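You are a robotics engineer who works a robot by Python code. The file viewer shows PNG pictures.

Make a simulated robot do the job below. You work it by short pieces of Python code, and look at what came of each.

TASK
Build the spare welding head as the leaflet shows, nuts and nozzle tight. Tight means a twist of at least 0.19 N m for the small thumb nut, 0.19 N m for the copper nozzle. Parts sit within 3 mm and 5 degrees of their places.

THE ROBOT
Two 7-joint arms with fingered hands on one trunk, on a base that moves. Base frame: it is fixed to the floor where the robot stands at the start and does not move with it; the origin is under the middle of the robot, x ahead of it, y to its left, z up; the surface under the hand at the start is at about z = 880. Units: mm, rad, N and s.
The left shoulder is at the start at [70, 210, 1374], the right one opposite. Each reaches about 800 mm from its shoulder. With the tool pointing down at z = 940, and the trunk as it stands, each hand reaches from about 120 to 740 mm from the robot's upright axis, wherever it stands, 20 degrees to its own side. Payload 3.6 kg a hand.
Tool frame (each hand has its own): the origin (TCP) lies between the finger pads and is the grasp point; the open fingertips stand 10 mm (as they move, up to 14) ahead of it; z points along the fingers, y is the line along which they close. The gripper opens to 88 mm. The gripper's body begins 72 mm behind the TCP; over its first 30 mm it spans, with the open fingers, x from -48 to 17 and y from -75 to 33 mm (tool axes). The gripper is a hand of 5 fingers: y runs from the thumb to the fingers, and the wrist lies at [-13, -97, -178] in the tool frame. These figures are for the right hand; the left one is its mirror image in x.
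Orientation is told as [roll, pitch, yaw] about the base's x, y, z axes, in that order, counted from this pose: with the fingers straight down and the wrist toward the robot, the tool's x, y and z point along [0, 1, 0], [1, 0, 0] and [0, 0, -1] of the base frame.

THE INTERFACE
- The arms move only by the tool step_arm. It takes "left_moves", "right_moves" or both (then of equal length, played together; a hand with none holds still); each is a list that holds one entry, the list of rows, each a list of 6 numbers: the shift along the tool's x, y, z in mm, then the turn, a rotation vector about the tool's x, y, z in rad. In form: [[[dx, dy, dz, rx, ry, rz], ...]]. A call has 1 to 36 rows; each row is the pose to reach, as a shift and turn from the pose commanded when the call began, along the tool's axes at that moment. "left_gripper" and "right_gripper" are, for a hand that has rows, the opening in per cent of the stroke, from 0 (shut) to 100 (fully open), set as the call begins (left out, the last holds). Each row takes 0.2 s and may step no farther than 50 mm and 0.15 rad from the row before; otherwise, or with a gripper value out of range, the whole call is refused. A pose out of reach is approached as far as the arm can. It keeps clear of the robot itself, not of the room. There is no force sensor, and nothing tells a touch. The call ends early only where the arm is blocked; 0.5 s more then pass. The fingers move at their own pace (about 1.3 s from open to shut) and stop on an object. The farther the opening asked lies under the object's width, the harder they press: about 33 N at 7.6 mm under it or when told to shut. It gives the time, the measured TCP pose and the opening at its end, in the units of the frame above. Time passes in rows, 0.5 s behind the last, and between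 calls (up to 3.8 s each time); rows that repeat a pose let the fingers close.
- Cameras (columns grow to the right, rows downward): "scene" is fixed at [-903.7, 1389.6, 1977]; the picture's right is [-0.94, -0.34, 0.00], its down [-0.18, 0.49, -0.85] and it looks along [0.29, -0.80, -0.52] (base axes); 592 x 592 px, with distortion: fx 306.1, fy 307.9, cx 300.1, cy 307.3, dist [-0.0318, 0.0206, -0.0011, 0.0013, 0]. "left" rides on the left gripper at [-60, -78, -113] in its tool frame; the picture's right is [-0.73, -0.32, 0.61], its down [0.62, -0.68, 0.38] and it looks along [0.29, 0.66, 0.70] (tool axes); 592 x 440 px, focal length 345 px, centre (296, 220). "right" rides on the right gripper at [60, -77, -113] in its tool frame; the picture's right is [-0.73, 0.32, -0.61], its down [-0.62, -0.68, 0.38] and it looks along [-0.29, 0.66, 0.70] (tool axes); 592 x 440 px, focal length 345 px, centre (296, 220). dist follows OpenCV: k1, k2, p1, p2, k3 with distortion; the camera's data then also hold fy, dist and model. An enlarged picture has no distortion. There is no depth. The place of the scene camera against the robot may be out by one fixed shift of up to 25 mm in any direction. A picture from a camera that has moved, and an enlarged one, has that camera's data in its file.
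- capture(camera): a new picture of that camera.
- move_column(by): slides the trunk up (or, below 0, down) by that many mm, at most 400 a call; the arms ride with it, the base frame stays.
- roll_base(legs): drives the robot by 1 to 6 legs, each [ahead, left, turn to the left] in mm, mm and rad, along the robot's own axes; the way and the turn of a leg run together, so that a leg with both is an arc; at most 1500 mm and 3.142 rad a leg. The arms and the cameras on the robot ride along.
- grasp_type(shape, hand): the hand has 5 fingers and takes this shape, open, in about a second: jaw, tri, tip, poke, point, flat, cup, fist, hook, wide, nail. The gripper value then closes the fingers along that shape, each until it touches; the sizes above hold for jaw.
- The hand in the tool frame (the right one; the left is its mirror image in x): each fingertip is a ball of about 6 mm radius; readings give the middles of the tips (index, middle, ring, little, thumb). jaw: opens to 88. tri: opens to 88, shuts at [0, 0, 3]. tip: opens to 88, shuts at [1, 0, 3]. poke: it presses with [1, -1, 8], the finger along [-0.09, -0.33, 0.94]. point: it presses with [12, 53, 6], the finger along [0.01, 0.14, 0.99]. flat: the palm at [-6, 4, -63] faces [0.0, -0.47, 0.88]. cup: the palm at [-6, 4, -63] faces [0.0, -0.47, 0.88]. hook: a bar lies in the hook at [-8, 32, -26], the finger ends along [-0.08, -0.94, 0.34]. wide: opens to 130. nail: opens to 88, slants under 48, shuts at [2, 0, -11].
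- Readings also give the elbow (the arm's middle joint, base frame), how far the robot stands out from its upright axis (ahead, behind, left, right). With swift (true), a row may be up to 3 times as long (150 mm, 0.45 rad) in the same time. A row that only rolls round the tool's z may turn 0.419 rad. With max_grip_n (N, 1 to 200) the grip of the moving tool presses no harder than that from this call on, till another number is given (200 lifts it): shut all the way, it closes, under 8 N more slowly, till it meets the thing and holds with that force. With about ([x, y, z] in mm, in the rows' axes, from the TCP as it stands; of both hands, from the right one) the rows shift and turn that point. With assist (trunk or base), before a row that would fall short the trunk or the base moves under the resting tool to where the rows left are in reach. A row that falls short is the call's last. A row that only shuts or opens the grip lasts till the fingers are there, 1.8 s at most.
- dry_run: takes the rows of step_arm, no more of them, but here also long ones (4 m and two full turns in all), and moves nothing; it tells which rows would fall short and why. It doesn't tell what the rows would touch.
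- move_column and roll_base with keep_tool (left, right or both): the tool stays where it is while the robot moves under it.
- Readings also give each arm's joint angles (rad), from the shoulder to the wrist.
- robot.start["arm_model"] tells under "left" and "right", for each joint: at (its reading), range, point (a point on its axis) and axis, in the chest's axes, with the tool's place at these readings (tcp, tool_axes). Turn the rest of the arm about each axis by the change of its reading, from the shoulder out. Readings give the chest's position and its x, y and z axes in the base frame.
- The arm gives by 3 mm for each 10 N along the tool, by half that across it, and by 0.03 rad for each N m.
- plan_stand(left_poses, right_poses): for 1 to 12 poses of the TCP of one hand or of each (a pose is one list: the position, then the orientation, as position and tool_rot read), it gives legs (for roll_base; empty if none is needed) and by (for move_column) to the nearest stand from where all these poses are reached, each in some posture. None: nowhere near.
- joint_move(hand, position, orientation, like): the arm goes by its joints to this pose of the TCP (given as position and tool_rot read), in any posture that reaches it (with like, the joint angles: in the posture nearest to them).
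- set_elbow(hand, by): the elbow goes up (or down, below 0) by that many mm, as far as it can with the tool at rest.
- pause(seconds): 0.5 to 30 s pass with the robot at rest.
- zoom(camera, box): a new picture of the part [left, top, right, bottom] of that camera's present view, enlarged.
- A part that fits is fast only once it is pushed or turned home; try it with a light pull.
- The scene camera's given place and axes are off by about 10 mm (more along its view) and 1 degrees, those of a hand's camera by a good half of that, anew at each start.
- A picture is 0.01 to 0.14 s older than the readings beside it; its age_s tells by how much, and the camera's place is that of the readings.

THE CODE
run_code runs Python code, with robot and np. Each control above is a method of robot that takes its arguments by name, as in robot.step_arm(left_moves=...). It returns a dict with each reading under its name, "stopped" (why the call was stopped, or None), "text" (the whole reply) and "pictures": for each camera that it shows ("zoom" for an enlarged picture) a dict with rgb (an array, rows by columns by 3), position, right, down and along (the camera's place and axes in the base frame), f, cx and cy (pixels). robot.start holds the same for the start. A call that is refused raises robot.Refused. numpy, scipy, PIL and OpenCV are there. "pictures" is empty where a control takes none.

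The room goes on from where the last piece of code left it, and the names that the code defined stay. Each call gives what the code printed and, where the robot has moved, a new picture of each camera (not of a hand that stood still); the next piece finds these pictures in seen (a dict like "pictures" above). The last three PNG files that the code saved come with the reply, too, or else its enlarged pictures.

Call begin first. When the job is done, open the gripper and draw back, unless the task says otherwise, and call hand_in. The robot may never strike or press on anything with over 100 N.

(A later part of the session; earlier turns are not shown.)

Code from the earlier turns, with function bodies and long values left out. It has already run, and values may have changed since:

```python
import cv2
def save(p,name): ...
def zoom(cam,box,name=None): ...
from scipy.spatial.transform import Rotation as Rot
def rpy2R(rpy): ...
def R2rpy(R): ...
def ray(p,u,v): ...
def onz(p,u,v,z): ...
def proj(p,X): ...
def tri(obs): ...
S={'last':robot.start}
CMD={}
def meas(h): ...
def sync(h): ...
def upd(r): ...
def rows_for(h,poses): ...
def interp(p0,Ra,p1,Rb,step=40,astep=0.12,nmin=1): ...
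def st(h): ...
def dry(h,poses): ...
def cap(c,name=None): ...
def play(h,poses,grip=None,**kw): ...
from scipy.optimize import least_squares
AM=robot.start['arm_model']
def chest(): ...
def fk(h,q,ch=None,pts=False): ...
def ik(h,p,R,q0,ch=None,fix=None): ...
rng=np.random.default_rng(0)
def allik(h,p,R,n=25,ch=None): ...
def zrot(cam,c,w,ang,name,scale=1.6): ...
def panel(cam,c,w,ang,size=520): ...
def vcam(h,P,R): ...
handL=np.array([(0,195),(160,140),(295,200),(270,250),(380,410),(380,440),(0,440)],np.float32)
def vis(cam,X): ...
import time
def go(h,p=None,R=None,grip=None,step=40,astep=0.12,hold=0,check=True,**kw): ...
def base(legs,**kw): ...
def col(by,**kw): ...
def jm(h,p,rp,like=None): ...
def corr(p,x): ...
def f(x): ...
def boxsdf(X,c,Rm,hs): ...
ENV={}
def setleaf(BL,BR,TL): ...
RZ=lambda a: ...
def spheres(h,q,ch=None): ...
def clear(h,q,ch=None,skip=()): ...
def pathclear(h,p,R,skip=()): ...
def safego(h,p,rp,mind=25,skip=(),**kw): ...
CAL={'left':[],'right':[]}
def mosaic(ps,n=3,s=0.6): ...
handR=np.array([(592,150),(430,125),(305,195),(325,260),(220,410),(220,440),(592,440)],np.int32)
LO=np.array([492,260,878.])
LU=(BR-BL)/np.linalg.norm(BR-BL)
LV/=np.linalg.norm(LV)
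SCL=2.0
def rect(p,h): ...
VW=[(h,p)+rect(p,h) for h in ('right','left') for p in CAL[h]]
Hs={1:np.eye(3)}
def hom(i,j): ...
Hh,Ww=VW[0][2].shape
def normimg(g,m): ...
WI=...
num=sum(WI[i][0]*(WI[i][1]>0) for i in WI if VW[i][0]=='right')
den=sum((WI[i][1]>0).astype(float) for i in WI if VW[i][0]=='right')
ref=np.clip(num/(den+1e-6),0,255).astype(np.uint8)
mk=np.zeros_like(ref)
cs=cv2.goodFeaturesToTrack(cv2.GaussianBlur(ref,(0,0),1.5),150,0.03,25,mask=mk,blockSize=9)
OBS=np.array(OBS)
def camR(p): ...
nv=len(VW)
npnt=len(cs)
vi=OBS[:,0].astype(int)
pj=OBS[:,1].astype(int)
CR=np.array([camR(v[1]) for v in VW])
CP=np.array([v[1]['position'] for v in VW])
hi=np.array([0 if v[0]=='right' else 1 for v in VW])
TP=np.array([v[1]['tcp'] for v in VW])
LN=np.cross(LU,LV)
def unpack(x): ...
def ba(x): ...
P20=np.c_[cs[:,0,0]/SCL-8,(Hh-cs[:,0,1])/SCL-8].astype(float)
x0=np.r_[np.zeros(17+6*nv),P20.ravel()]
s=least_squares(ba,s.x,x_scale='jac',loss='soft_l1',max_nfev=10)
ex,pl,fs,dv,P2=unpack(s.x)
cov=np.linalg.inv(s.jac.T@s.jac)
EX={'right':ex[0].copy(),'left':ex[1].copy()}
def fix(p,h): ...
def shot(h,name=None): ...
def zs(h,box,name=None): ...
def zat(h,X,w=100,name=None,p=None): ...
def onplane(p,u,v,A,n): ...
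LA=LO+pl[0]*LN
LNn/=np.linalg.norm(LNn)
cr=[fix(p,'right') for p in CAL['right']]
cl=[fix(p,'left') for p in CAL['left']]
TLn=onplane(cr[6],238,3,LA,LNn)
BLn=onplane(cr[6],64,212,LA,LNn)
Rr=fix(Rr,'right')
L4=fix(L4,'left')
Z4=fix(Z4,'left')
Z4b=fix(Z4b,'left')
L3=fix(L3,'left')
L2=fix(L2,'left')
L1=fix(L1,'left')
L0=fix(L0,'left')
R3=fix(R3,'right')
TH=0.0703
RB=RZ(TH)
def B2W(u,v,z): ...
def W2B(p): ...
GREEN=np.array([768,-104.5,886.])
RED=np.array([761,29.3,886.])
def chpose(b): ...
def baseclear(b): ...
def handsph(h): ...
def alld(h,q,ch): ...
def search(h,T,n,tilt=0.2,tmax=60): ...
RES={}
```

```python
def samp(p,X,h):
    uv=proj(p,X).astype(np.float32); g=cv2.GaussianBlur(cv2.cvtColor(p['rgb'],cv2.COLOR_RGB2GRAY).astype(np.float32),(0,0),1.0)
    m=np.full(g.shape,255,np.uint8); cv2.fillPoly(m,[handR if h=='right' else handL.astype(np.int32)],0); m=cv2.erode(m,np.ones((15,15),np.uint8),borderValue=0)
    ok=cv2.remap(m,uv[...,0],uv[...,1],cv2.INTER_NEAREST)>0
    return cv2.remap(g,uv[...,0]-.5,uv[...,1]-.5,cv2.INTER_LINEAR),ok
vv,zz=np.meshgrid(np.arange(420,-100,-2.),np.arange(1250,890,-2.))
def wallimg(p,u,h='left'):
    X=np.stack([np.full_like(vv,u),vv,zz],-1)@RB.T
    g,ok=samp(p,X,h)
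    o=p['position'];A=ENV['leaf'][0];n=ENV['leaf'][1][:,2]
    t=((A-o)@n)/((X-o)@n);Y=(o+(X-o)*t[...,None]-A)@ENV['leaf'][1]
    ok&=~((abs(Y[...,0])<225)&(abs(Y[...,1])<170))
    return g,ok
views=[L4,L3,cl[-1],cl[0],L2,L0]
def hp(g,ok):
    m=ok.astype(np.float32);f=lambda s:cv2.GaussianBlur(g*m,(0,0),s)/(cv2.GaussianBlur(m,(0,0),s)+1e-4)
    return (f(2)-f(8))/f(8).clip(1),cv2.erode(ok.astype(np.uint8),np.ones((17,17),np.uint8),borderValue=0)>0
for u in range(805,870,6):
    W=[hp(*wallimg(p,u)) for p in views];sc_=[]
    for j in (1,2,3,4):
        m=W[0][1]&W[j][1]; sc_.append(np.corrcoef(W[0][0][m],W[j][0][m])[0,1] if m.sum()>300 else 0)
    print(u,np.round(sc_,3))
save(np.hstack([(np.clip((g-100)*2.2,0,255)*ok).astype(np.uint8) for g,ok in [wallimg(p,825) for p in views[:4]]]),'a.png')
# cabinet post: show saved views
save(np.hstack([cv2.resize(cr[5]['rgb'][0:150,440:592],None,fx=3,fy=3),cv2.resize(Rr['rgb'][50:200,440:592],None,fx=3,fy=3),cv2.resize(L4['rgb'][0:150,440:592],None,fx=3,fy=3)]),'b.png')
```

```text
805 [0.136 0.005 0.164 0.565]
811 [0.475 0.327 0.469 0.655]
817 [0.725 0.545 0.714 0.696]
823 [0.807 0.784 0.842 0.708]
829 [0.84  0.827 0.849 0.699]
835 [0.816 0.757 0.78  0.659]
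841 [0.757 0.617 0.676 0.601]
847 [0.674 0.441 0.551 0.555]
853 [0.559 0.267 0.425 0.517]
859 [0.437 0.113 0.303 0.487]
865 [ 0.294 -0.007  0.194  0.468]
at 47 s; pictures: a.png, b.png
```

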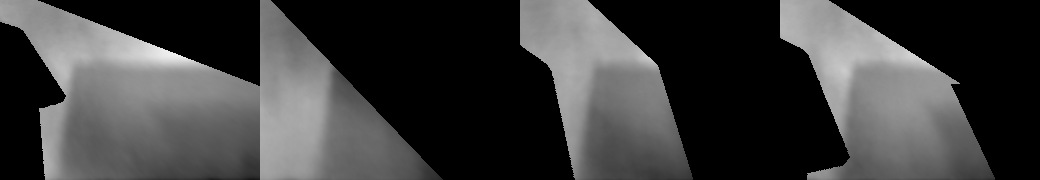

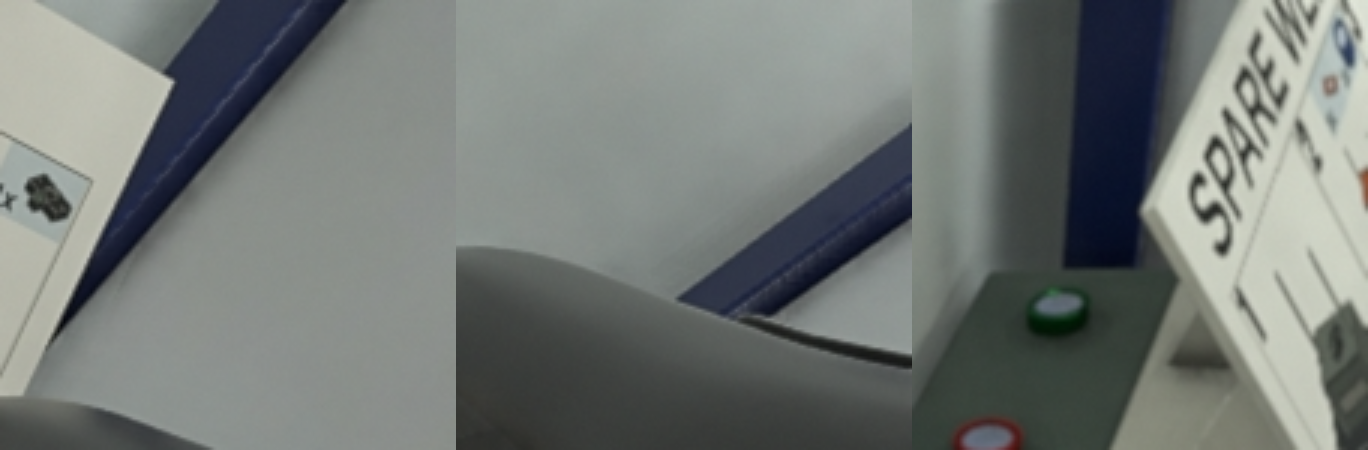

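```python
def vline(obs):
    A=[];b=[]
    for p,u,v in obs:
        o,d=ray(p,u,v);n=np.array([-d[1],d[0]]);n/=np.linalg.norm(n);A.append(n);b.append(n@o[:2])
    x=np.linalg.lstsq(np.array(A),np.array(b),rcond=None)[0];return W2B([*x,0]),np.array(A)@x-b
print('far edge',vline([(cr[5],440+217/3,0),(cr[5],440+168/3,66/3),(Rr,440+(678-456)/3,50+298/3),(Rr,440+(911-456)/3,50+124/3),(L4,440+(1063-912)/3,265/3),(L4,440+(1081-912)/3,0)]))
print('near edge',vline([(cr[5],440+305/3,0),(cr[5],440+130/3,210/3),(Rr,440+(730-456)/3,50+314/3),(Rr,440+(911-456)/3,50+180/3),(L4,440+(1138-912)/3,265/3),(L4,440+(1165-912)/3,0)]))
RA=shot('right');
print(S['last']['left_position'],S['last']['left_joint angles'])
```

```text
far edge (array([ 779.039, -258.121,    0.   ]), array([-0.325,  0.429,  0.049, -0.139,  0.004, -0.026]))
near edge (array([ 736.242, -259.484,    0.   ]), array([-0.302, -0.123,  0.661, -0.285,  1.207, -1.117]))
[399.0, 479.3, 1129.3] [2.196, 1.206, -2.58, 2.026, 1.215, -0.393, 0.496]
at 47 s; pictures: none, as the robot has not moved
```

```python
ENV['wall']=(B2W(828+500,0,1000),RB,np.array([500,3000,2000.]))
ENV['cab']=(B2W(442,-256-490,770),RB,np.array([338,490,770.]))
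def baseclear(b):
    Rm=RZ(b[2]);c=np.array([b[0],b[1],0])
    colp=np.array([[-40,90,0],[-40,-90,0],[-65,115,0],[-65,-115,0],[-150,115,0],[-150,-115,0]])@Rm.T+c
    d1=195-(colp@RB)[:,0]
    cor=(np.array([[147,147,0],[147,-147,0],[-147,147,0],[-147,-147,0]])@Rm.T+c)@RB
    tt=np.linspace(0,1,7)[:,None];ed=np.vstack([cor[i]+(cor[j]-cor[i])*tt for i,j in ((0,1),(0,2),(1,3),(2,3))])
    d2=boxsdf(ed,np.array([500,570,0]),np.eye(3),np.array([300,25,500]))-120
    d3=boxsdf(ed,np.array([500,-190,0]),np.eye(3),np.array([300,25,500]))-120
    d4=boxsdf(ed,np.array([490,-486,0]),np.eye(3),np.array([385,230,500]))-120
    return np.r_[d1,d2.min(),d3.min(),d4.min(),540-120-cor[:,0].max()]
def handsph(h):
    s=[(5,24,2,7),(-23,24,0,7),(-36,24,-14,7),(0,-24,1,7),(5,40,-35,12),(-36,35,-45,12),(0,-38,-40,14),(0,20,-70,18),(-30,20,-70,18),(-15,-20,-85,32),(-15,-50,-90,30),(60,-77,-113,22),(35,-70,-125,14),(-13,-65,-135,35),(-13,-97,-178,46)]
    s=np.array(s,float)
    if h=='left': s[:,0]*=-1
    return s
def spheres(h,q,ch=None):
    p,R,P=fk(h,q,ch,True); s=handsph(h)
    C=[p+s[:,:3]@R.T];r=[s[:,3]]
    for A,B,ra,rb,n in ((P[5],P[4],34,34,12),(P[4],P[3],38,60,5),(P[3],P[1],58,58,8)):
        t=np.linspace(0,1,n)[:,None]; C.append(A+(B-A)*t); r.append(ra+(rb-ra)*t[:,0])
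    return np.vstack(C),np.concatenate(r)
def alld(h,q,ch):
    C,r=spheres(h,q,ch); out=[]
    for k,(c,Rm,hs) in ENV.items():
        d=boxsdf(C,c,Rm,hs)-r
        if k=='table': d=np.r_[d[:4]*5+35,d[4:]+10]
        out.append(d)
    return np.concatenate(out)
def search(h,T,n,tilt=0.2,tmax=60,yr=(-2.6,-0.8),hr=(-1.3,0),pit=0.06,zlo=-3.5):
    rg=np.array(AM[h]['range']);out=[];t0=time.time()
    for it in range(n):
        if time.time()-t0>tmax: break
        b=np.array([rng.uniform(80,180),rng.uniform(140,240),rng.uniform(*hr),rng.uniform(-300,0)])
        yaw=rng.uniform(*yr)
        q,e=ik(h,T,rpy2R([rng.uniform(-tilt,tilt),0,yaw]),rng.uniform(rg[:,0],rg[:,1]) if it%2 else np.array([1.24,0.85,-1.1,1.45,1.43,-1.06,-0.48]),chpose(b))
        sc=np.array([100,100,1,100.])
        def res(x):
            b=x[:4]*sc;q=x[4:];p,R=fk(h,q,chpose(b))
            d=alld(h,q,chpose(b))
            return np.r_[(p-T)*6,max(0,abs(R[2,0])-tilt)*1000,max(0,abs(R[2,1])-pit)*1000,max(0,R[2,2])*1000,np.maximum(0,35-d),np.maximum(0,35-baseclear(b))*2]
        lo=np.r_[-1,0,-1.6,zlo,rg[:,0]+0.08];hi_=np.r_[3,4,1.6,0.25,rg[:,1]-0.08]
        s=least_squares(res,np.clip(np.r_[b/sc,q],lo+1e-3,hi_-1e-3),bounds=(lo,hi_),max_nfev=50)
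        b=s.x[:4]*sc;q=s.x[4:];p,R=fk(h,q,chpose(b))
        out.append((round(s.cost),round(alld(h,q,chpose(b)).min()),float(round(np.linalg.norm(p-T),1)),b.round(2),q.round(2),R2rpy(R).round(2),round(baseclear(b).min()),clear(h,q,chpose(b),skip=('head','cab'))))
    return sorted(out,key=lambda o:o[0])
for nme,T,tl in (('green',GREEN,0.25),('green',GREEN,0.75),('red',RED,0.2)):
    RES[nme,tl]=search('left',T,30,tilt=tl,tmax=35);print(nme,tl,len(RES[nme,tl]))
    for o in RES[nme,tl][:8:2]: print('  ',o)
```

```text
green 0.25 22
   (1359, 14, 2.9, array([ 86.17, 119.39,  -1.05, -50.04]), array([ 1.43,  0.94, -2.48,  0.95,  0.14,  0.46,  1.27]), array([ 0.16,  0.06, -1.73]), 25, {'leaf': (14, 22), 'wall': (19, 14), 'table': (-2, 0), 'gus1': (145, 29), 'gus2': (35, 11)})
   (1646, 14, 3.2, array([ 90.54, 123.95,  -1.03, -99.68]), array([ 1.59,  1.03, -2.44,  1.13,  2.78, -0.4 , -1.35]), array([ 0.12,  0.07, -1.63]), 22, {'leaf': (14, 23), 'wall': (22, 14), 'table': (-2, 0), 'gus1': (121, 29), 'gus2': (28, 11)})
   (1646, 14, 3.2, array([ 90.54, 123.94,  -1.03, -99.66]), array([ 1.59,  1.03, -2.44,  1.13,  2.78, -0.4 , -1.35]), array([ 0.12,  0.07, -1.63]), 22, {'leaf': (14, 23), 'wall': (22, 14), 'table': (-2, 0), 'gus1': (121, 29), 'gus2': (28, 11)})
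   (7468, -33, 1.6, array([ 53.13, 111.6 ,  -1.19,  -3.63]), array([ 0.82,  0.54,  1.82,  0.47, -0.29, -1.21, -2.25]), array([ 0.25, -0.06, -1.81]), 35, {'leaf': (-33, 22), 'wall': (21, 14), 'table': (-2, 3), 'gus1': (151, 29), 'gus2': (46, 11)})
green 0.75 25
   (1427, 13, 2.9, array([  73.94,  113.71,   -1.17, -144.25]), array([-1.07,  2.11, -0.06,  1.23,  0.47,  0.5 ,  1.15]), array([ 0.14,  0.06, -1.7 ]), 25, {'leaf': (13, 22), 'wall': (18, 14), 'table': (-2, 0), 'gus1': (159, 29), 'gus2': (34, 11)})
   (1446, 12, 2.3, array([ 87.31, 119.77,  -1.06, -45.83]), array([ 1.4 ,  0.96, -2.48,  0.96, -2.78, -0.45, -2.04]), array([ 0.16, -0.01, -1.68]), 23, {'leaf': (12, 22), 'wall': (20, 14), 'table': (-1, 0), 'gus1': (141, 28), 'gus2': (35, 11)})
   (1646, 14, 3.2, array([ 90.54, 123.94,  -1.03, -99.67]), array([ 1.59,  1.03, -2.44,  1.13,  2.78, -0.4 , -1.35]), array([ 0.12,  0.07, -1.63]), 22, {'leaf': (14, 23), 'wall': (22, 14), 'table': (-2, 0), 'gus1': (121, 29), 'gus2': (28, 11)})
   (3147, 4, 3.9, array([ 131.02,  208.7 ,   -0.65, -350.  ]), array([ 1.45,  0.71, -1.43,  1.31,  1.93, -0.6 , -1.57]), array([ 0.87, -0.07, -2.29]), 21, {'leaf': (4, 33), 'wall': (39, 14), 'table': (-2, 0), 'gus1': (18, 24), 'gus2': (20, 7)})
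red 0.2 23
   (110, 29, 1.7, array([ 113.09,  216.74,   -0.62, -293.68]), array([ 1.21,  0.79, -1.05,  1.37,  1.45, -1.08, -0.59]), array([ 0.2 , -0.04, -1.61]), 39, {'leaf': (35, 28), 'wall': (30, 2), 'table': (-1, 0), 'gus1': (42, 21), 'gus2': (67, 4)})
   (110, 29, 1.7, array([ 134.05,  236.86,   -0.45, -308.86]), array([ 1.37,  0.48, -1.23,  1.21,  1.49, -1.05, -0.59]), array([ 0.2 , -0.04, -1.61]), 35, {'leaf': (35, 28), 'wall': (30, 2), 'table': (-1, 0), 'gus1': (44, 21), 'gus2': (67, 4)})
   (110, 29, 1.7, array([ 121.41,  221.61,   -0.59, -273.4 ]), array([ 1.2 ,  0.73, -1.09,  1.36,  1.43, -1.03, -0.58]), array([ 0.2 , -0.04, -1.61]), 35, {'leaf': (35, 28), 'wall': (30, 2), 'table': (-1, 0), 'gus1': (45, 21), 'gus2': (67, 4)})
   (110, 29, 1.7, array([ 132.77,  219.02,   -0.47, -292.09]), array([ 1.27,  0.56, -1.13,  1.29,  1.43, -1.07, -0.59]), array([ 0.2 , -0.04, -1.61]), 35, {'leaf': (35, 28), 'wall': (30, 2), 'table': (-1, 0), 'gus1': (42, 21), 'gus2': (67, 4)})
at 47 s; pictures: none, as the robot has not moved
```

```python
def elbowok(h):
    q=np.array(S['last'][h+'_joint angles']); return clear(h,q)
base([[-20,130,0]])
safego('right',[270,100,1060],[0,0.1,0.3],step=30); st('right'); print(elbowok('right'))
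V={}
V['h1']=shot('right')
```

```text
base [-121.8, 330.9, -0.002] [-117.5, 333.9, 1376.3]
right t 50.6 pos [ 270.7   98.8 1058.1] rpy [0.0, 0.099, 0.301] open 87.6 err [ 0.7 -1.2 -1.9] q [0.161, 1.141, -0.517, 2.356, 0.712, -1.201, 0.66]
{'leaf': (254, 1), 'wall': (493, 5), 'cab': (93, 31), 'head': (64, 0), 'table': (168, 0), 'gus1': (246, 4), 'gus2': (283, 5)}
at 51 s; pictures: scene, right, left
```

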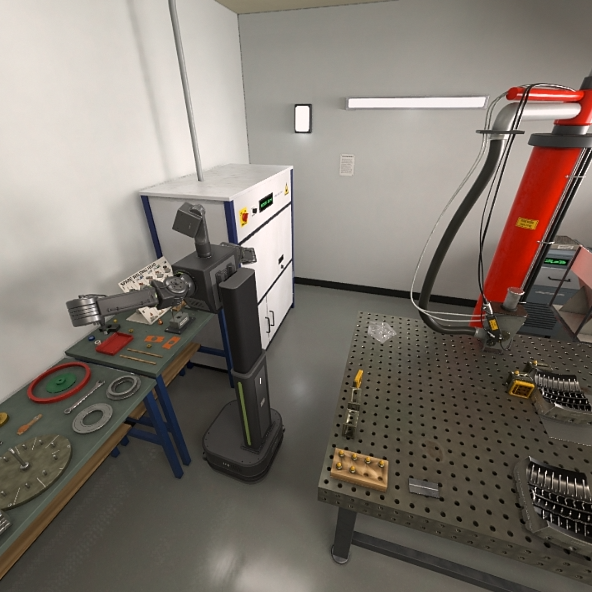

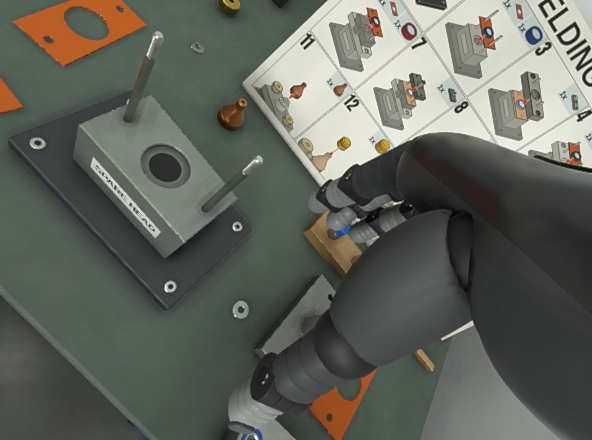

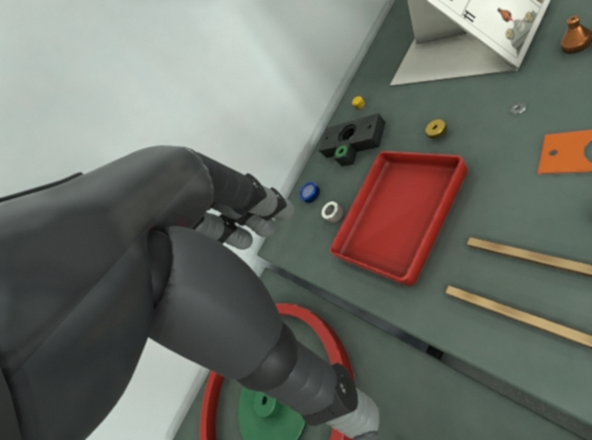

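```python
HV=[]
HV.append(zs('right',[60,20,330,220],'a.png'))
safego('right',[300,130,1060],[0,0.1,-0.2],step=30); st('right'); V['h2']=shot('right')
HV.append(zat('right',[323,186,950],270,'b.png'))
safego('left',[300,360,1070],[0,0.05,-0.7],step=30); st('left'); V['h3']=shot('left')
HV.append(zat('left',[323,186,950],270,'c.png'))
```

```text
right t 52.2 pos [ 299.4  128.1 1059.3] rpy [0.004, 0.098, -0.204] open 87.6 err [-0.6 -1.9 -0.7] q [1.07, 1.072, -1.506, 2.311, 0.586, -1.412, 1.541]
left t 55.3 pos [ 300.8  357.9 1070.3] rpy [0.004, 0.056, -0.696] open 87.6 err [ 0.8 -2.1  0.3] q [1.606, 0.604, -2.023, 2.168, 0.745, -0.902, 1.208]
at 55 s; pictures: scene, right, left, a.png, b.png, c.png
```

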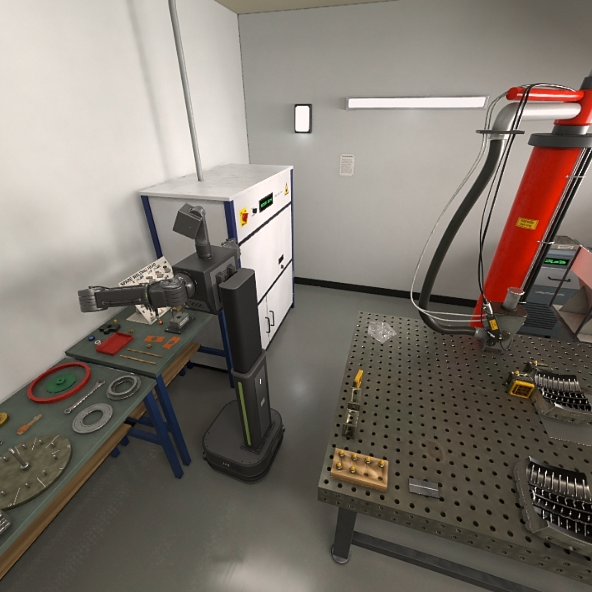

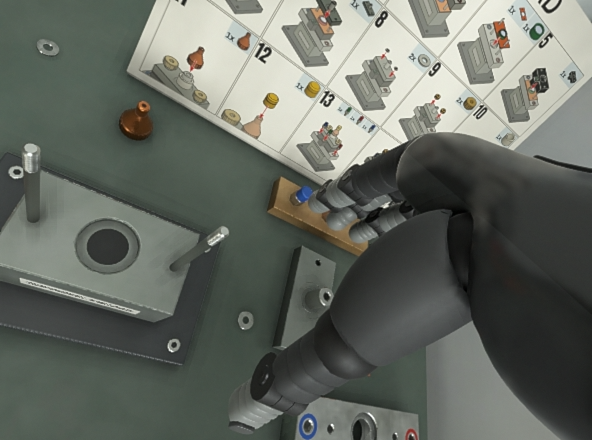

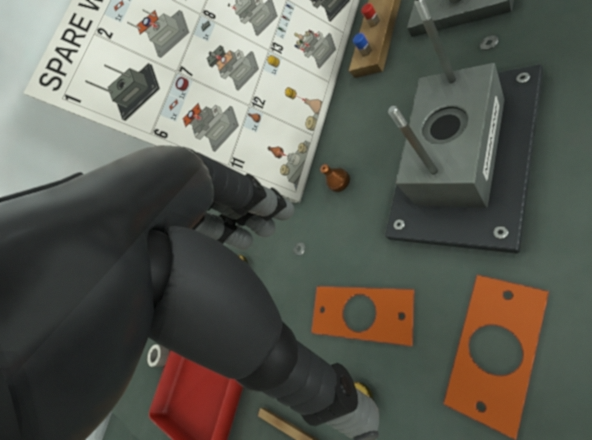

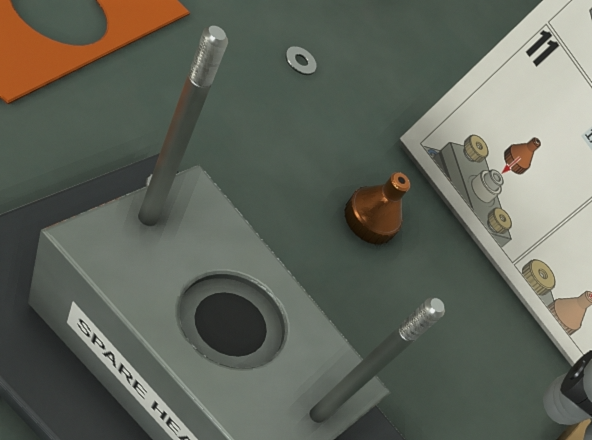

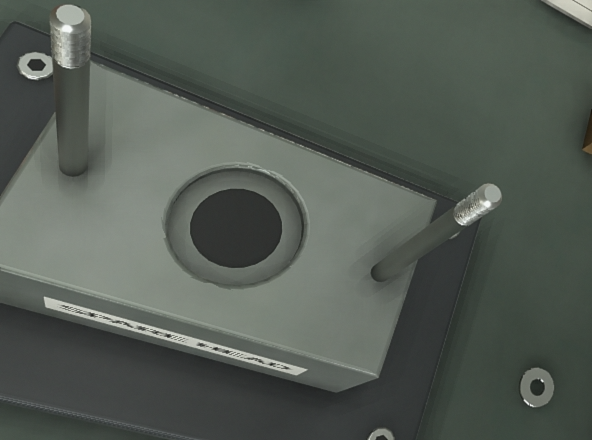

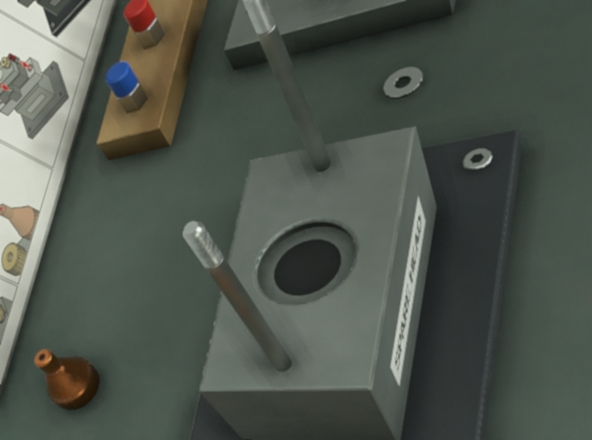

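```python
h1,h2,h3=HV
print('pinL top',tri([(h1,217,33),(h2,70,14),(h3,192,229)]))
print('pinR top',tri([(h1,435,305),(h2,491,192)]))
print('pinL base',tri([(h1,149,217),(h2,73,165),(h3,282,364)]))
print('pinR base',tri([(h1,318,413),(h2,381,272),(h3,321,164)]))
print('recess floor',tri([(h1,230,324),(h2,236,228),(h3,307,267)]))
print('recess top',tri([(h1,232,319),(h2,236,226),(h3,307,261)]))
print('corner',tri([(h1,201,166),(h3,201,390)]),tri([(h1,42,231),(h3,372,389)]),tri([(h2,378,376),(h3,416,127)]),tri([(h1,389,392),(h2,436,200),(h3,251,159)]))
print('washer2',tri([(h2,537,387),(h3,403,82),(V['h1'],240,310)]))
print('washer1',tri([(h1,301,60),(V['h2'],48,47),(V['h3'],299,249)]))
print('nozzle tip',tri([(h1,400,180),(h3,43,356),(V['h2'],143,105)]))
def ortho(p,c,half,z=None,s=8,ang=0.0,grid=0):
    z=c[2] if z is None else z
    hx,hy=(half,half) if np.isscalar(half) else half
    W,H=int(2*hy*s),int(2*hx*s)
    a_,b_=np.meshgrid((np.arange(W)+.5)/s,(np.arange(H)+.5)/s)
    X=np.stack([hx-b_,hy-a_,0*a_],-1)@RZ(ang).T+[c[0],c[1],z]
    uv=proj(p,X).astype(np.float32)
    im=cv2.remap(p['rgb'],uv[...,0]-.5,uv[...,1]-.5,cv2.INTER_CUBIC)
    if grid:
        im=im.copy()
        for k in np.arange(-int(hy/grid),int(hy/grid)+1): im[::3,int(min(W-1,(hy-k*grid)*s))]=(255,0,0) if k==0 else (0,255,255)
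        for k in np.arange(-int(hx/grid),int(hx/grid)+1): im[int(min(H-1,(hx-k*grid)*s)),::3]=(255,0,0) if k==0 else (0,255,255)
    return im
from scipy.ndimage import map_coordinates,gaussian_filter1d
def edgepts(p,c,r,w=1.5,arc=None,n=72,chan=None,sign=0):
    th=np.linspace(0,2*np.pi,n,endpoint=False) if arc is None else np.linspace(arc[0],arc[1],n)
    rr=np.arange(-w,w+1e-6,0.05)+r
    X=np.stack([c[0]+np.outer(np.cos(th),rr),c[1]+np.outer(np.sin(th),rr),np.full((n,len(rr)),c[2])],-1)
    uv=proj(p,X);im=p['rgb'].astype(float)
    chs=[im@np.array(chan,float)] if chan is not None else [im[...,k] for k in range(3)]
    mmpp=np.linalg.norm(np.array(c)-p['position'])/p['f']
    G=[gaussian_filter1d(map_coordinates(ch,[uv[...,1]-.5,uv[...,0]-.5],order=1),max(1,0.8*mmpp/0.05),axis=1,order=1,mode='nearest') for ch in chs]
    g=sign*G[0] if sign else np.sqrt(sum(x**2 for x in G))
    k=g.argmax(1);ok=(k>1)&(k<len(rr)-2)&(g.max(1)>0.3*np.percentile(g.max(1),75))
    u=uv[np.arange(n),k]; ok&=(u[:,0]>2)&(u[:,0]<im.shape[1]-2)&(u[:,1]>2)&(u[:,1]<im.shape[0]-2)
    return u[ok]
def backz(p,uv,z):
    d=np.outer((uv[:,0]-p['cx'])/p['f'],p['right'])+np.outer((uv[:,1]-p['cy'])/p['f'],p['down'])+p['along']
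    return p['position']+d*((z-p['position'][2])/d[:,2])[:,None]
def fitc(ps,c,r,w=2.0,fixz=False,fixr=False,arcs=None,it=3,**kw):
    x=np.r_[c,r].astype(float)
    for k in range(it):
        E=[edgepts(p,x[:3],x[3],max(0.8,w/(1+k)),arc=None if arcs is None else arcs[i],**kw) for i,p in enumerate(ps)]
        def f(y): return np.r_[np.concatenate([np.linalg.norm(backz(p,e,y[2])[:,:2]-y[:2],axis=1)-y[3] for p,e in zip(ps,E)]),(y[2]-c[2])*(100 if fixz else 0.001),(y[3]-r)*(100 if fixr else 0.001)]
        s=least_squares(f,x,loss='cauchy',f_scale=0.15);x=s.x
    return x,round(float(np.median(abs(s.fun[:-2]))),3),[len(e) for e in E]
```

```text
pinL top (array([ 313.803,  240.431, 1026.752]), array([0.68, 0.2 , 0.88]))
pinR top (array([ 320.688,  156.933, 1026.824]), array([0.12, 0.12]))
pinL base (array([313.859, 240.496, 943.155]), array([0.62, 0.18, 0.46]))
pinR base (array([320.411, 156.913, 943.573]), array([0.35, 0.3 , 0.28]))
recess floor (array([316.559, 198.77 , 938.924]), array([0.3 , 0.01, 0.29]))
recess top (array([315.693, 198.923, 943.248]), array([0.55, 0.16, 0.62]))
corner (array([342.536, 252.015, 941.818]), array([0.93, 0.93])) (array([282.909, 247.601, 942.184]), array([0.58, 0.58])) (array([291.343, 144.225, 940.913]), array([0.41, 0.41])) (array([350.247, 149.652, 942.799]), array([0.08, 0.28, 0.34]))
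washer2 (array([321.54 ,  66.786, 881.352]), array([0.34, 0.04, 0.32]))
washer1 (array([470.739, 318.686, 881.48 ]), array([0.19, 1.06, 0.97]))
nozzle tip (array([443.59 , 230.238, 917.643]), array([0.56, 0.85, 1.26]))
at 55 s; pictures: none, as the robot has not moved
```

```python
print('recess',fitc(HV,[316.5,198.8,943],17.5))
G1=zs('left',[300,255,430,352],'a.png');G2=zs('left',[400,270,592,440],'b.png')
print(onz(V['h3'],359,313,881.5),onz(V['h3'],496,349,881.5))
c1=onz(V['h3'],359,313,881.5);c2=onz(V['h3'],496,349,881.5)
print(fitc([G1,V['h1']],c1,18,w=4))
print(fitc([G2],c2,18,w=4,fixz=True))
save(np.hstack([ortho(G1,c1,65,s=4,grid=10),ortho(G2,c2,65,s=4,grid=10),ortho(h2,[317,198.7,943],65,s=4,grid=10,ang=0.08)]),'c.png')
```

```text
recess (array([316.813, 198.462, 940.886,  17.659]), 0.265, [71, 72, 72])
[371.722 363.678 881.5  ] [256.214 353.559 881.5  ]
(array([371.018, 363.459, 882.915,  17.641]), 0.151, [72, 72])
(array([256.85 , 354.241, 881.5  ,  17.776]), 0.062, [72])
at 55 s; pictures: a.png, b.png, c.png
```

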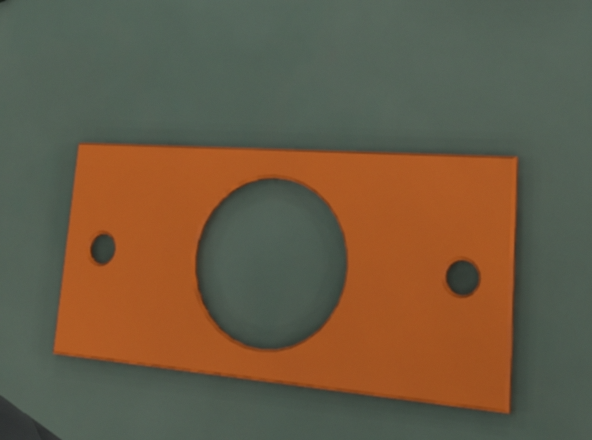

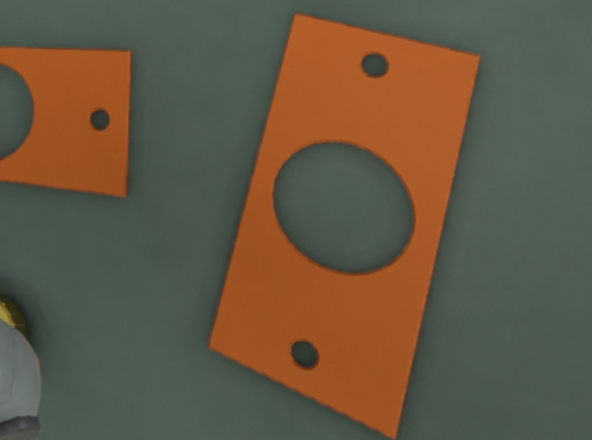

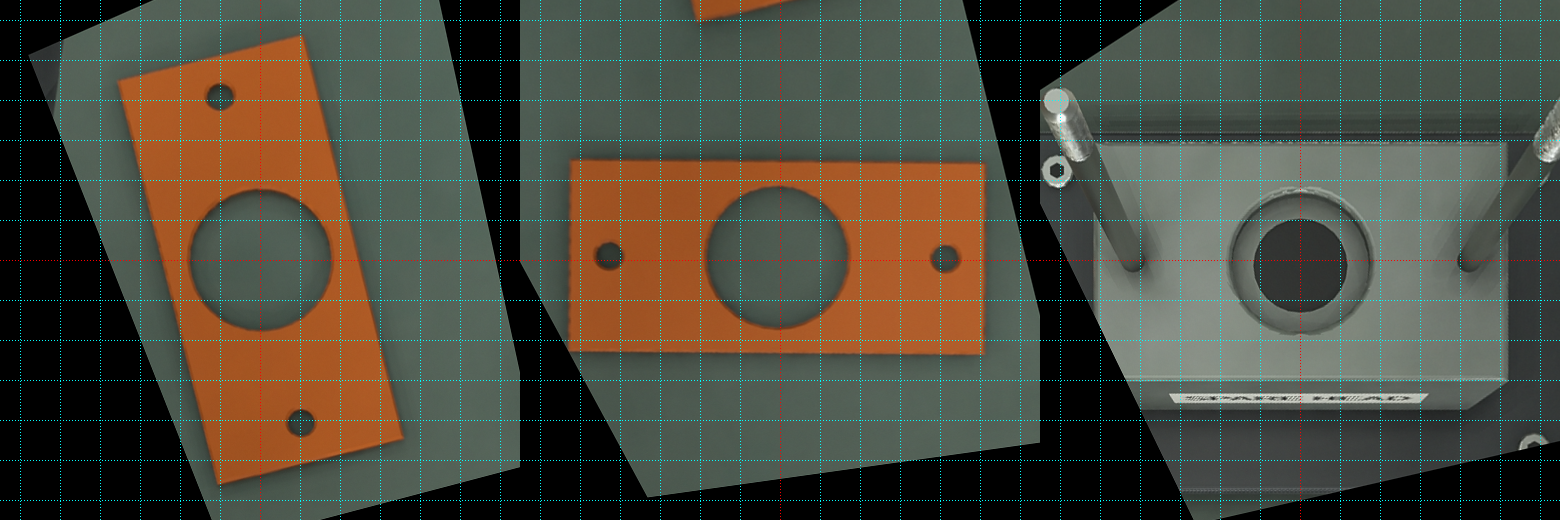

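```python
def shape(h,s):
    r=upd(robot.grasp_type(shape=s,hand=h)); return r
def grip(h,mm,n=1,full=88.,**kw):
    r=play(h,[CMD[h]]*n,grip=float(np.clip(mm/full*100,0,100)),**kw); return r
def tips(h): return np.array(S['last'][h+'_fingertips'])
shape('right','nail')
ims=[]
for o in (88,70,58,48,40,25,10,0):
    grip('right',o); print(o,S['last']['right_opening'],tips('right').tolist()); ims.append(zoom('right',[170,170,440,440])['rgb'])
save(mosaic(ims,4,0.6),'a.png')
grip('right',60)
rgR=np.array(AM['right']['range'])
for bx,by in ((-120,330),(-180,330),(-180,400),(-120,420),(-240,330)):
  for z in (1035,945):
    o=allik('right',[317,199,z],rpy2R([0,0,0.08]),12,(np.array([bx,by,1404.]),np.eye(3)))
    print(bx,by,z,[(x[0].round(2).tolist(),round(float(x[1]),2)) for x in o[:2]])
```

```text
88 85.9 [[-0.4, 48.6, 2.0], [-7.6, -2.9, -39.4], [-21.4, -5.9, -46.2], [-30.2, -6.9, -52.0], [-0.5, -50.0, 1.0]]
70 70.9 [[-0.7, 38.9, 3.3], [-7.6, -2.9, -39.4], [-21.4, -5.9, -46.2], [-30.7, -6.8, -50.7], [-0.3, -39.8, 2.6]]
58 57.5 [[0.1, 35.1, -5.0], [-8.6, -3.0, -38.2], [-21.2, -5.4, -46.4], [-30.0, -7.7, -51.8], [-0.4, -34.9, -5.8]]
48 43.4 [[0.6, 28.7, -9.9], [-8.6, -2.7, -39.3], [-20.9, -4.9, -47.6], [-30.7, -6.0, -51.2], [0.8, -28.6, -10.7]]
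40 39.3 [[1.2, 24.7, -9.8], [-6.9, -3.3, -39.0], [-20.9, -4.9, -47.6], [-30.7, -6.0, -51.2], [1.2, -26.5, -11.6]]
25 23.2 [[1.7, 14.6, -12.0], [-7.2, -2.7, -40.1], [-20.9, -4.9, -47.6], [-31.0, -6.4, -53.2], [1.2, -17.2, -11.8]]
10 8.2 [[3.0, 8.0, -11.0], [-6.3, -3.3, -39.5], [-20.9, -6.2, -47.8], [-30.0, -6.9, -52.8], [2.5, -8.8, -13.2]]
0 0.0 [[3.6, 2.0, -10.9], [-7.2, -2.8, -41.5], [-20.9, -6.2, -47.8], [-30.8, -6.5, -53.3], [2.2, -4.4, -12.1]]
-120 330 1035 [([0.63, 0.81, -1.19, 2.14, -2.86, 1.33, -1.96], 0.0), ([0.63, 0.81, -1.19, 2.14, -2.86, 1.33, -1.96], 0.0)]
-120 330 945 [([1.23, 0.65, -2.16, 1.89, 0.19, -1.02, 1.88], 0.39), ([-0.12, 0.08, -0.26, 1.89, -0.08, -1.13, 0.22], 0.29)]
-180 330 1035 [([1.33, 0.74, -1.92, 1.93, 0.49, -1.05, 1.54], 0.37), ([1.55, 0.65, -2.21, 1.93, 0.5, -0.95, 1.76], 0.36)]
-180 330 945 [([1.16, 0.63, -1.97, 1.69, 0.31, -0.91, 1.66], 0.51), ([0.96, 0.68, -1.7, 1.69, 0.29, -0.96, 1.45], 0.45)]
-180 400 1035 [([0.86, 0.95, -1.33, 1.95, 0.48, -1.05, 1.12], 0.37), ([1.43, 0.91, -2.05, 1.95, -2.66, 0.88, -1.63], 0.21)]
-180 400 945 [([0.88, 0.85, -1.58, 1.71, 0.31, -0.84, 1.31], 0.58), ([0.86, 0.85, -1.56, 1.71, 0.31, -0.84, 1.3], 0.57)]
-120 420 1035 [([1.4, 1.07, -2.08, 2.16, 0.34, -0.94, 1.56], 0.36), ([0.51, 1.07, -1.05, 2.16, 0.38, -1.1, 1.08], 0.32)]
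-120 420 945 [([1.07, 0.96, -1.95, 1.91, 0.13, -0.85, 1.64], 0.57), ([0.63, 0.99, -1.4, 1.91, 0.18, -0.89, 1.3], 0.53)]
-240 330 1035 [([1.31, 0.66, -1.84, 1.69, -2.53, 0.94, -1.76], 0.33), ([0.85, 0.64, -1.21, 1.69, 0.47, -1.14, 1.0], 0.27)]
-240 330 945 [([1.24, 0.52, -2.02, 1.44, 0.47, -0.75, 1.58], 0.54), ([0.72, 0.54, -1.21, 1.44, 0.33, -0.94, 1.0], 0.48)]
at 66 s; pictures: scene, right, a.png
```

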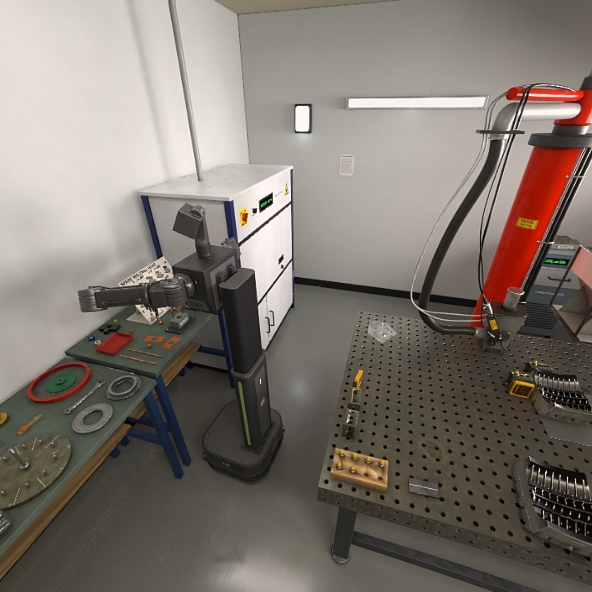

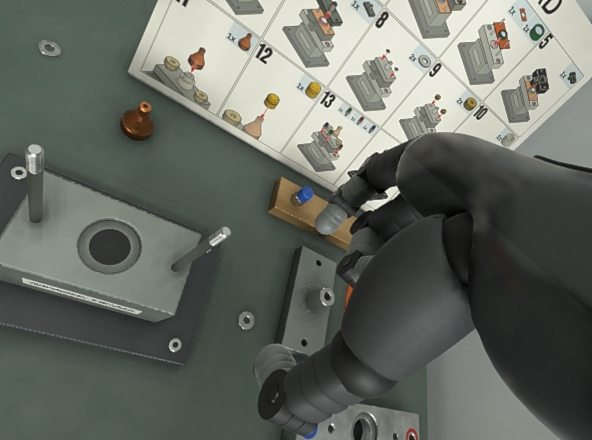

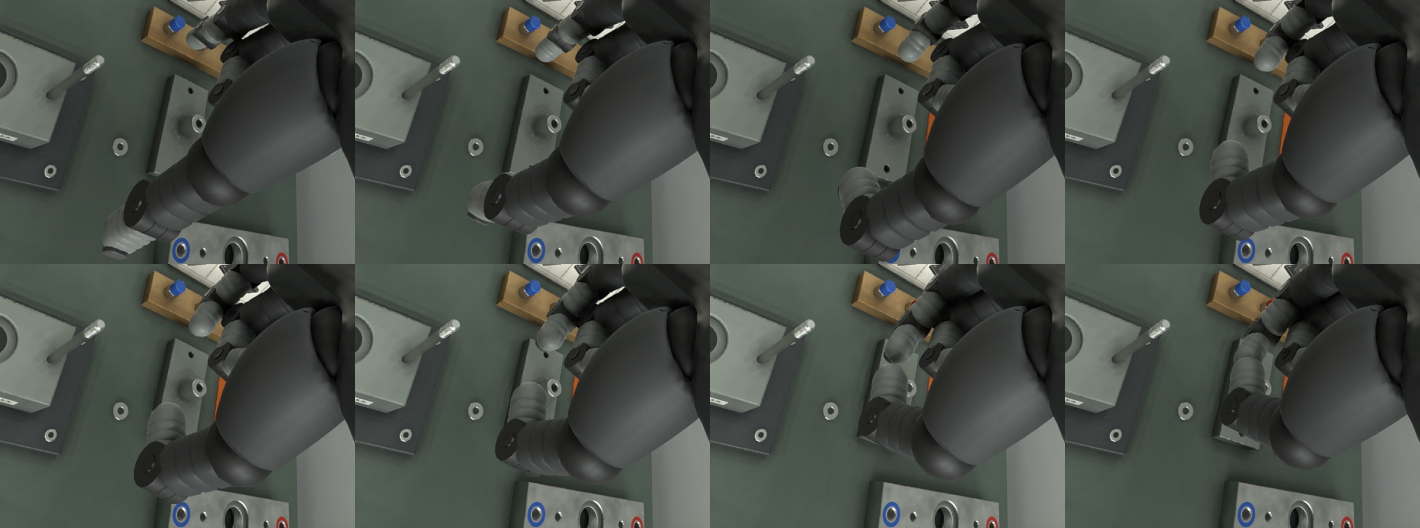

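```python
ENV['head']=(np.array([317,198.7,953.5]),RZ(0.08),np.array([30,52,73.5]))
safego('left',[330,450,1080],[0,0,-0.8])
base([[-60,90,0]]); col(25)
st('right');st('left')
def lookpose(h,C,X,prefR):
    # tool pose whose camera sits at C and has X near pixel pix, nearest to prefR
    pass
def aim(h,X,pix,dist,rp):
    R=rpy2R(rp);c=vcam(h,np.zeros(3),R);o,d=ray(c,*pix);return np.array(X,float)-d*dist-o
P=aim('left',[257,354,930],(430,130),230,[-0.3,-0.3,-1.1]);print(P)
print(pathclear('left',P,[-0.3,-0.3,-1.1]));print(dry('left',interp(*CMD['left'],P,rpy2R([-0.3,-0.3,-1.1]))))
print(dry('right',interp(*CMD['right'],np.array([257,340,1060.]),rpy2R([0,0,0]))+interp(np.array([257,340,1060.]),rpy2R([0,0,0]),np.array([257,340,880.]),rpy2R([0,0,0]))))
```

```text
base [-180.8, 419.6, 0.0] [-174.2, 419.0, 1366.5]
chest [-174.5, 420.0, 1389.2]
right t 70.8 pos [ 241.2  217.9 1085.5] rpy [0.005, 0.099, -0.203] open 59.7 err [0. 0. 0.] q [1.124, 1.073, -1.532, 2.327, 0.62, -1.422, 1.546]
left t 70.8 pos [ 271.4  539.6 1102.7] rpy [0.002, 0.001, -0.798] open 87.6 err [0. 0. 0.] q [1.761, 0.897, -2.176, 2.152, 0.915, -0.592, 0.798]
[313.917 469.652 938.64 ]
{'leaf': (244, 1), 'wall': (417, 5), 'cab': (667, 4), 'head': (183, 4), 'table': (44, 3), 'gus1': (339, 5), 'gus2': (562, 4)}
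every row is in reach
left fingertips at the last pose, as now bent (base frame): [[330.0, 424.0, 954.0], [343.0, 427.0, 950.0], [356.0, 433.0, 949.0], [368.0, 446.0, 959.0], [292.0, 510.0, 925.0]]
every row is in reach
right fingertips at the last pose, as now bent (base frame): [[292.0, 340.0, 883.0], [253.0, 333.0, 919.0], [250.0, 319.0, 926.0], [249.0, 309.0, 931.0], [220.0, 340.0, 884.0]]
at 71 s; pictures: scene, right, left
```

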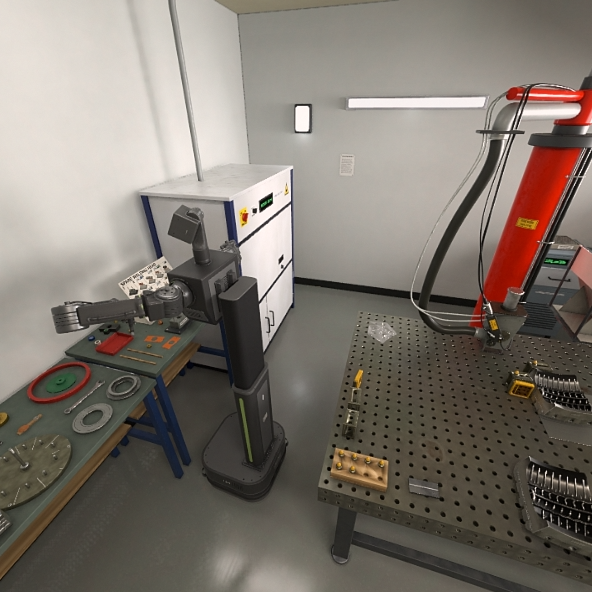

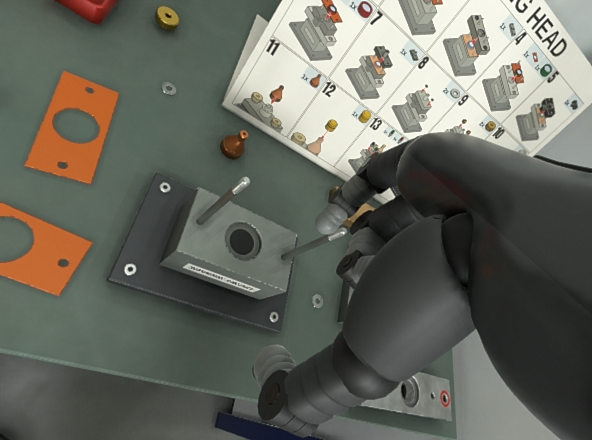

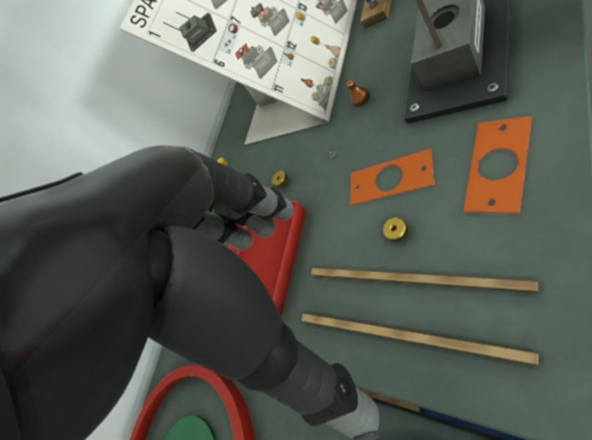

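```python
def settle(h,p,R=None,tol=0.7,n=2):
    p=np.array(p,float)
    if R is not None and np.shape(R)==(3,): R=rpy2R(R)
    for i in range(n):
        pm,Rm=meas(h); dR=np.eye(3) if R is None else R@Rm.T
        if np.linalg.norm(p-pm)<tol and Rot.from_matrix(dR).magnitude()<0.004: break
        go(h,CMD[h][0]+p-pm,dR@CMD[h][1],check=False)
    # rename the commanded pose so that it equals the goal
    CMD[h]=(p,CMD[h][1] if R is None else R)
def to(h,p,rp=None,mind=15,skip=(),tol=0.9,**kw):
    R=CMD[h][1] if rp is None else (rpy2R(rp) if np.shape(rp)==(3,) else rp)
    if mind is not None:
        m=pathclear(h,p,R,skip)
        if min(v[0] for v in m.values())<mind: raise RuntimeError('clearance '+str(m))
    go(h,p,R,**kw)
    if tol: settle(h,p,R,tol)
    st(h)
to('left',[330,540,960],[-0.3,-0.3,-1.1])
sync('right')
to('right',[257,330,1070],[0,0,0],tol=None)
to('right',[257,368,925],[0,0,0],grip=62)
a=zat('right',[257,354,882],240,'a.png'); b=zat('left',[257,368,930],260,'b.png')
```

```text
left t 74.7 pos [331.1 541.6 960.9] rpy [-0.293, -0.293, -1.102] open 87.6 err [1.1 1.6 0.9] q [0.902, 0.705, -1.457, 1.201, 2.395, -0.71, -1.306]
right t 76.6 pos [ 257.2  327.7 1068.9] rpy [-0.002, 0.002, 0.0] open 59.7 err [ 0.2 -2.3 -1.1] q [1.342, 0.698, -1.852, 2.218, 0.506, -1.407, 1.723]
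right t 79.0 pos [256.5 368.1 925.1] rpy [0.009, -0.002, 0.006] open 54.7 err [-0.5  0.1  0.1] q [1.107, 0.445, -2.021, 1.803, 0.243, -1.215, 1.901]
at 79 s; pictures: scene, right, left, a.png, b.png
```

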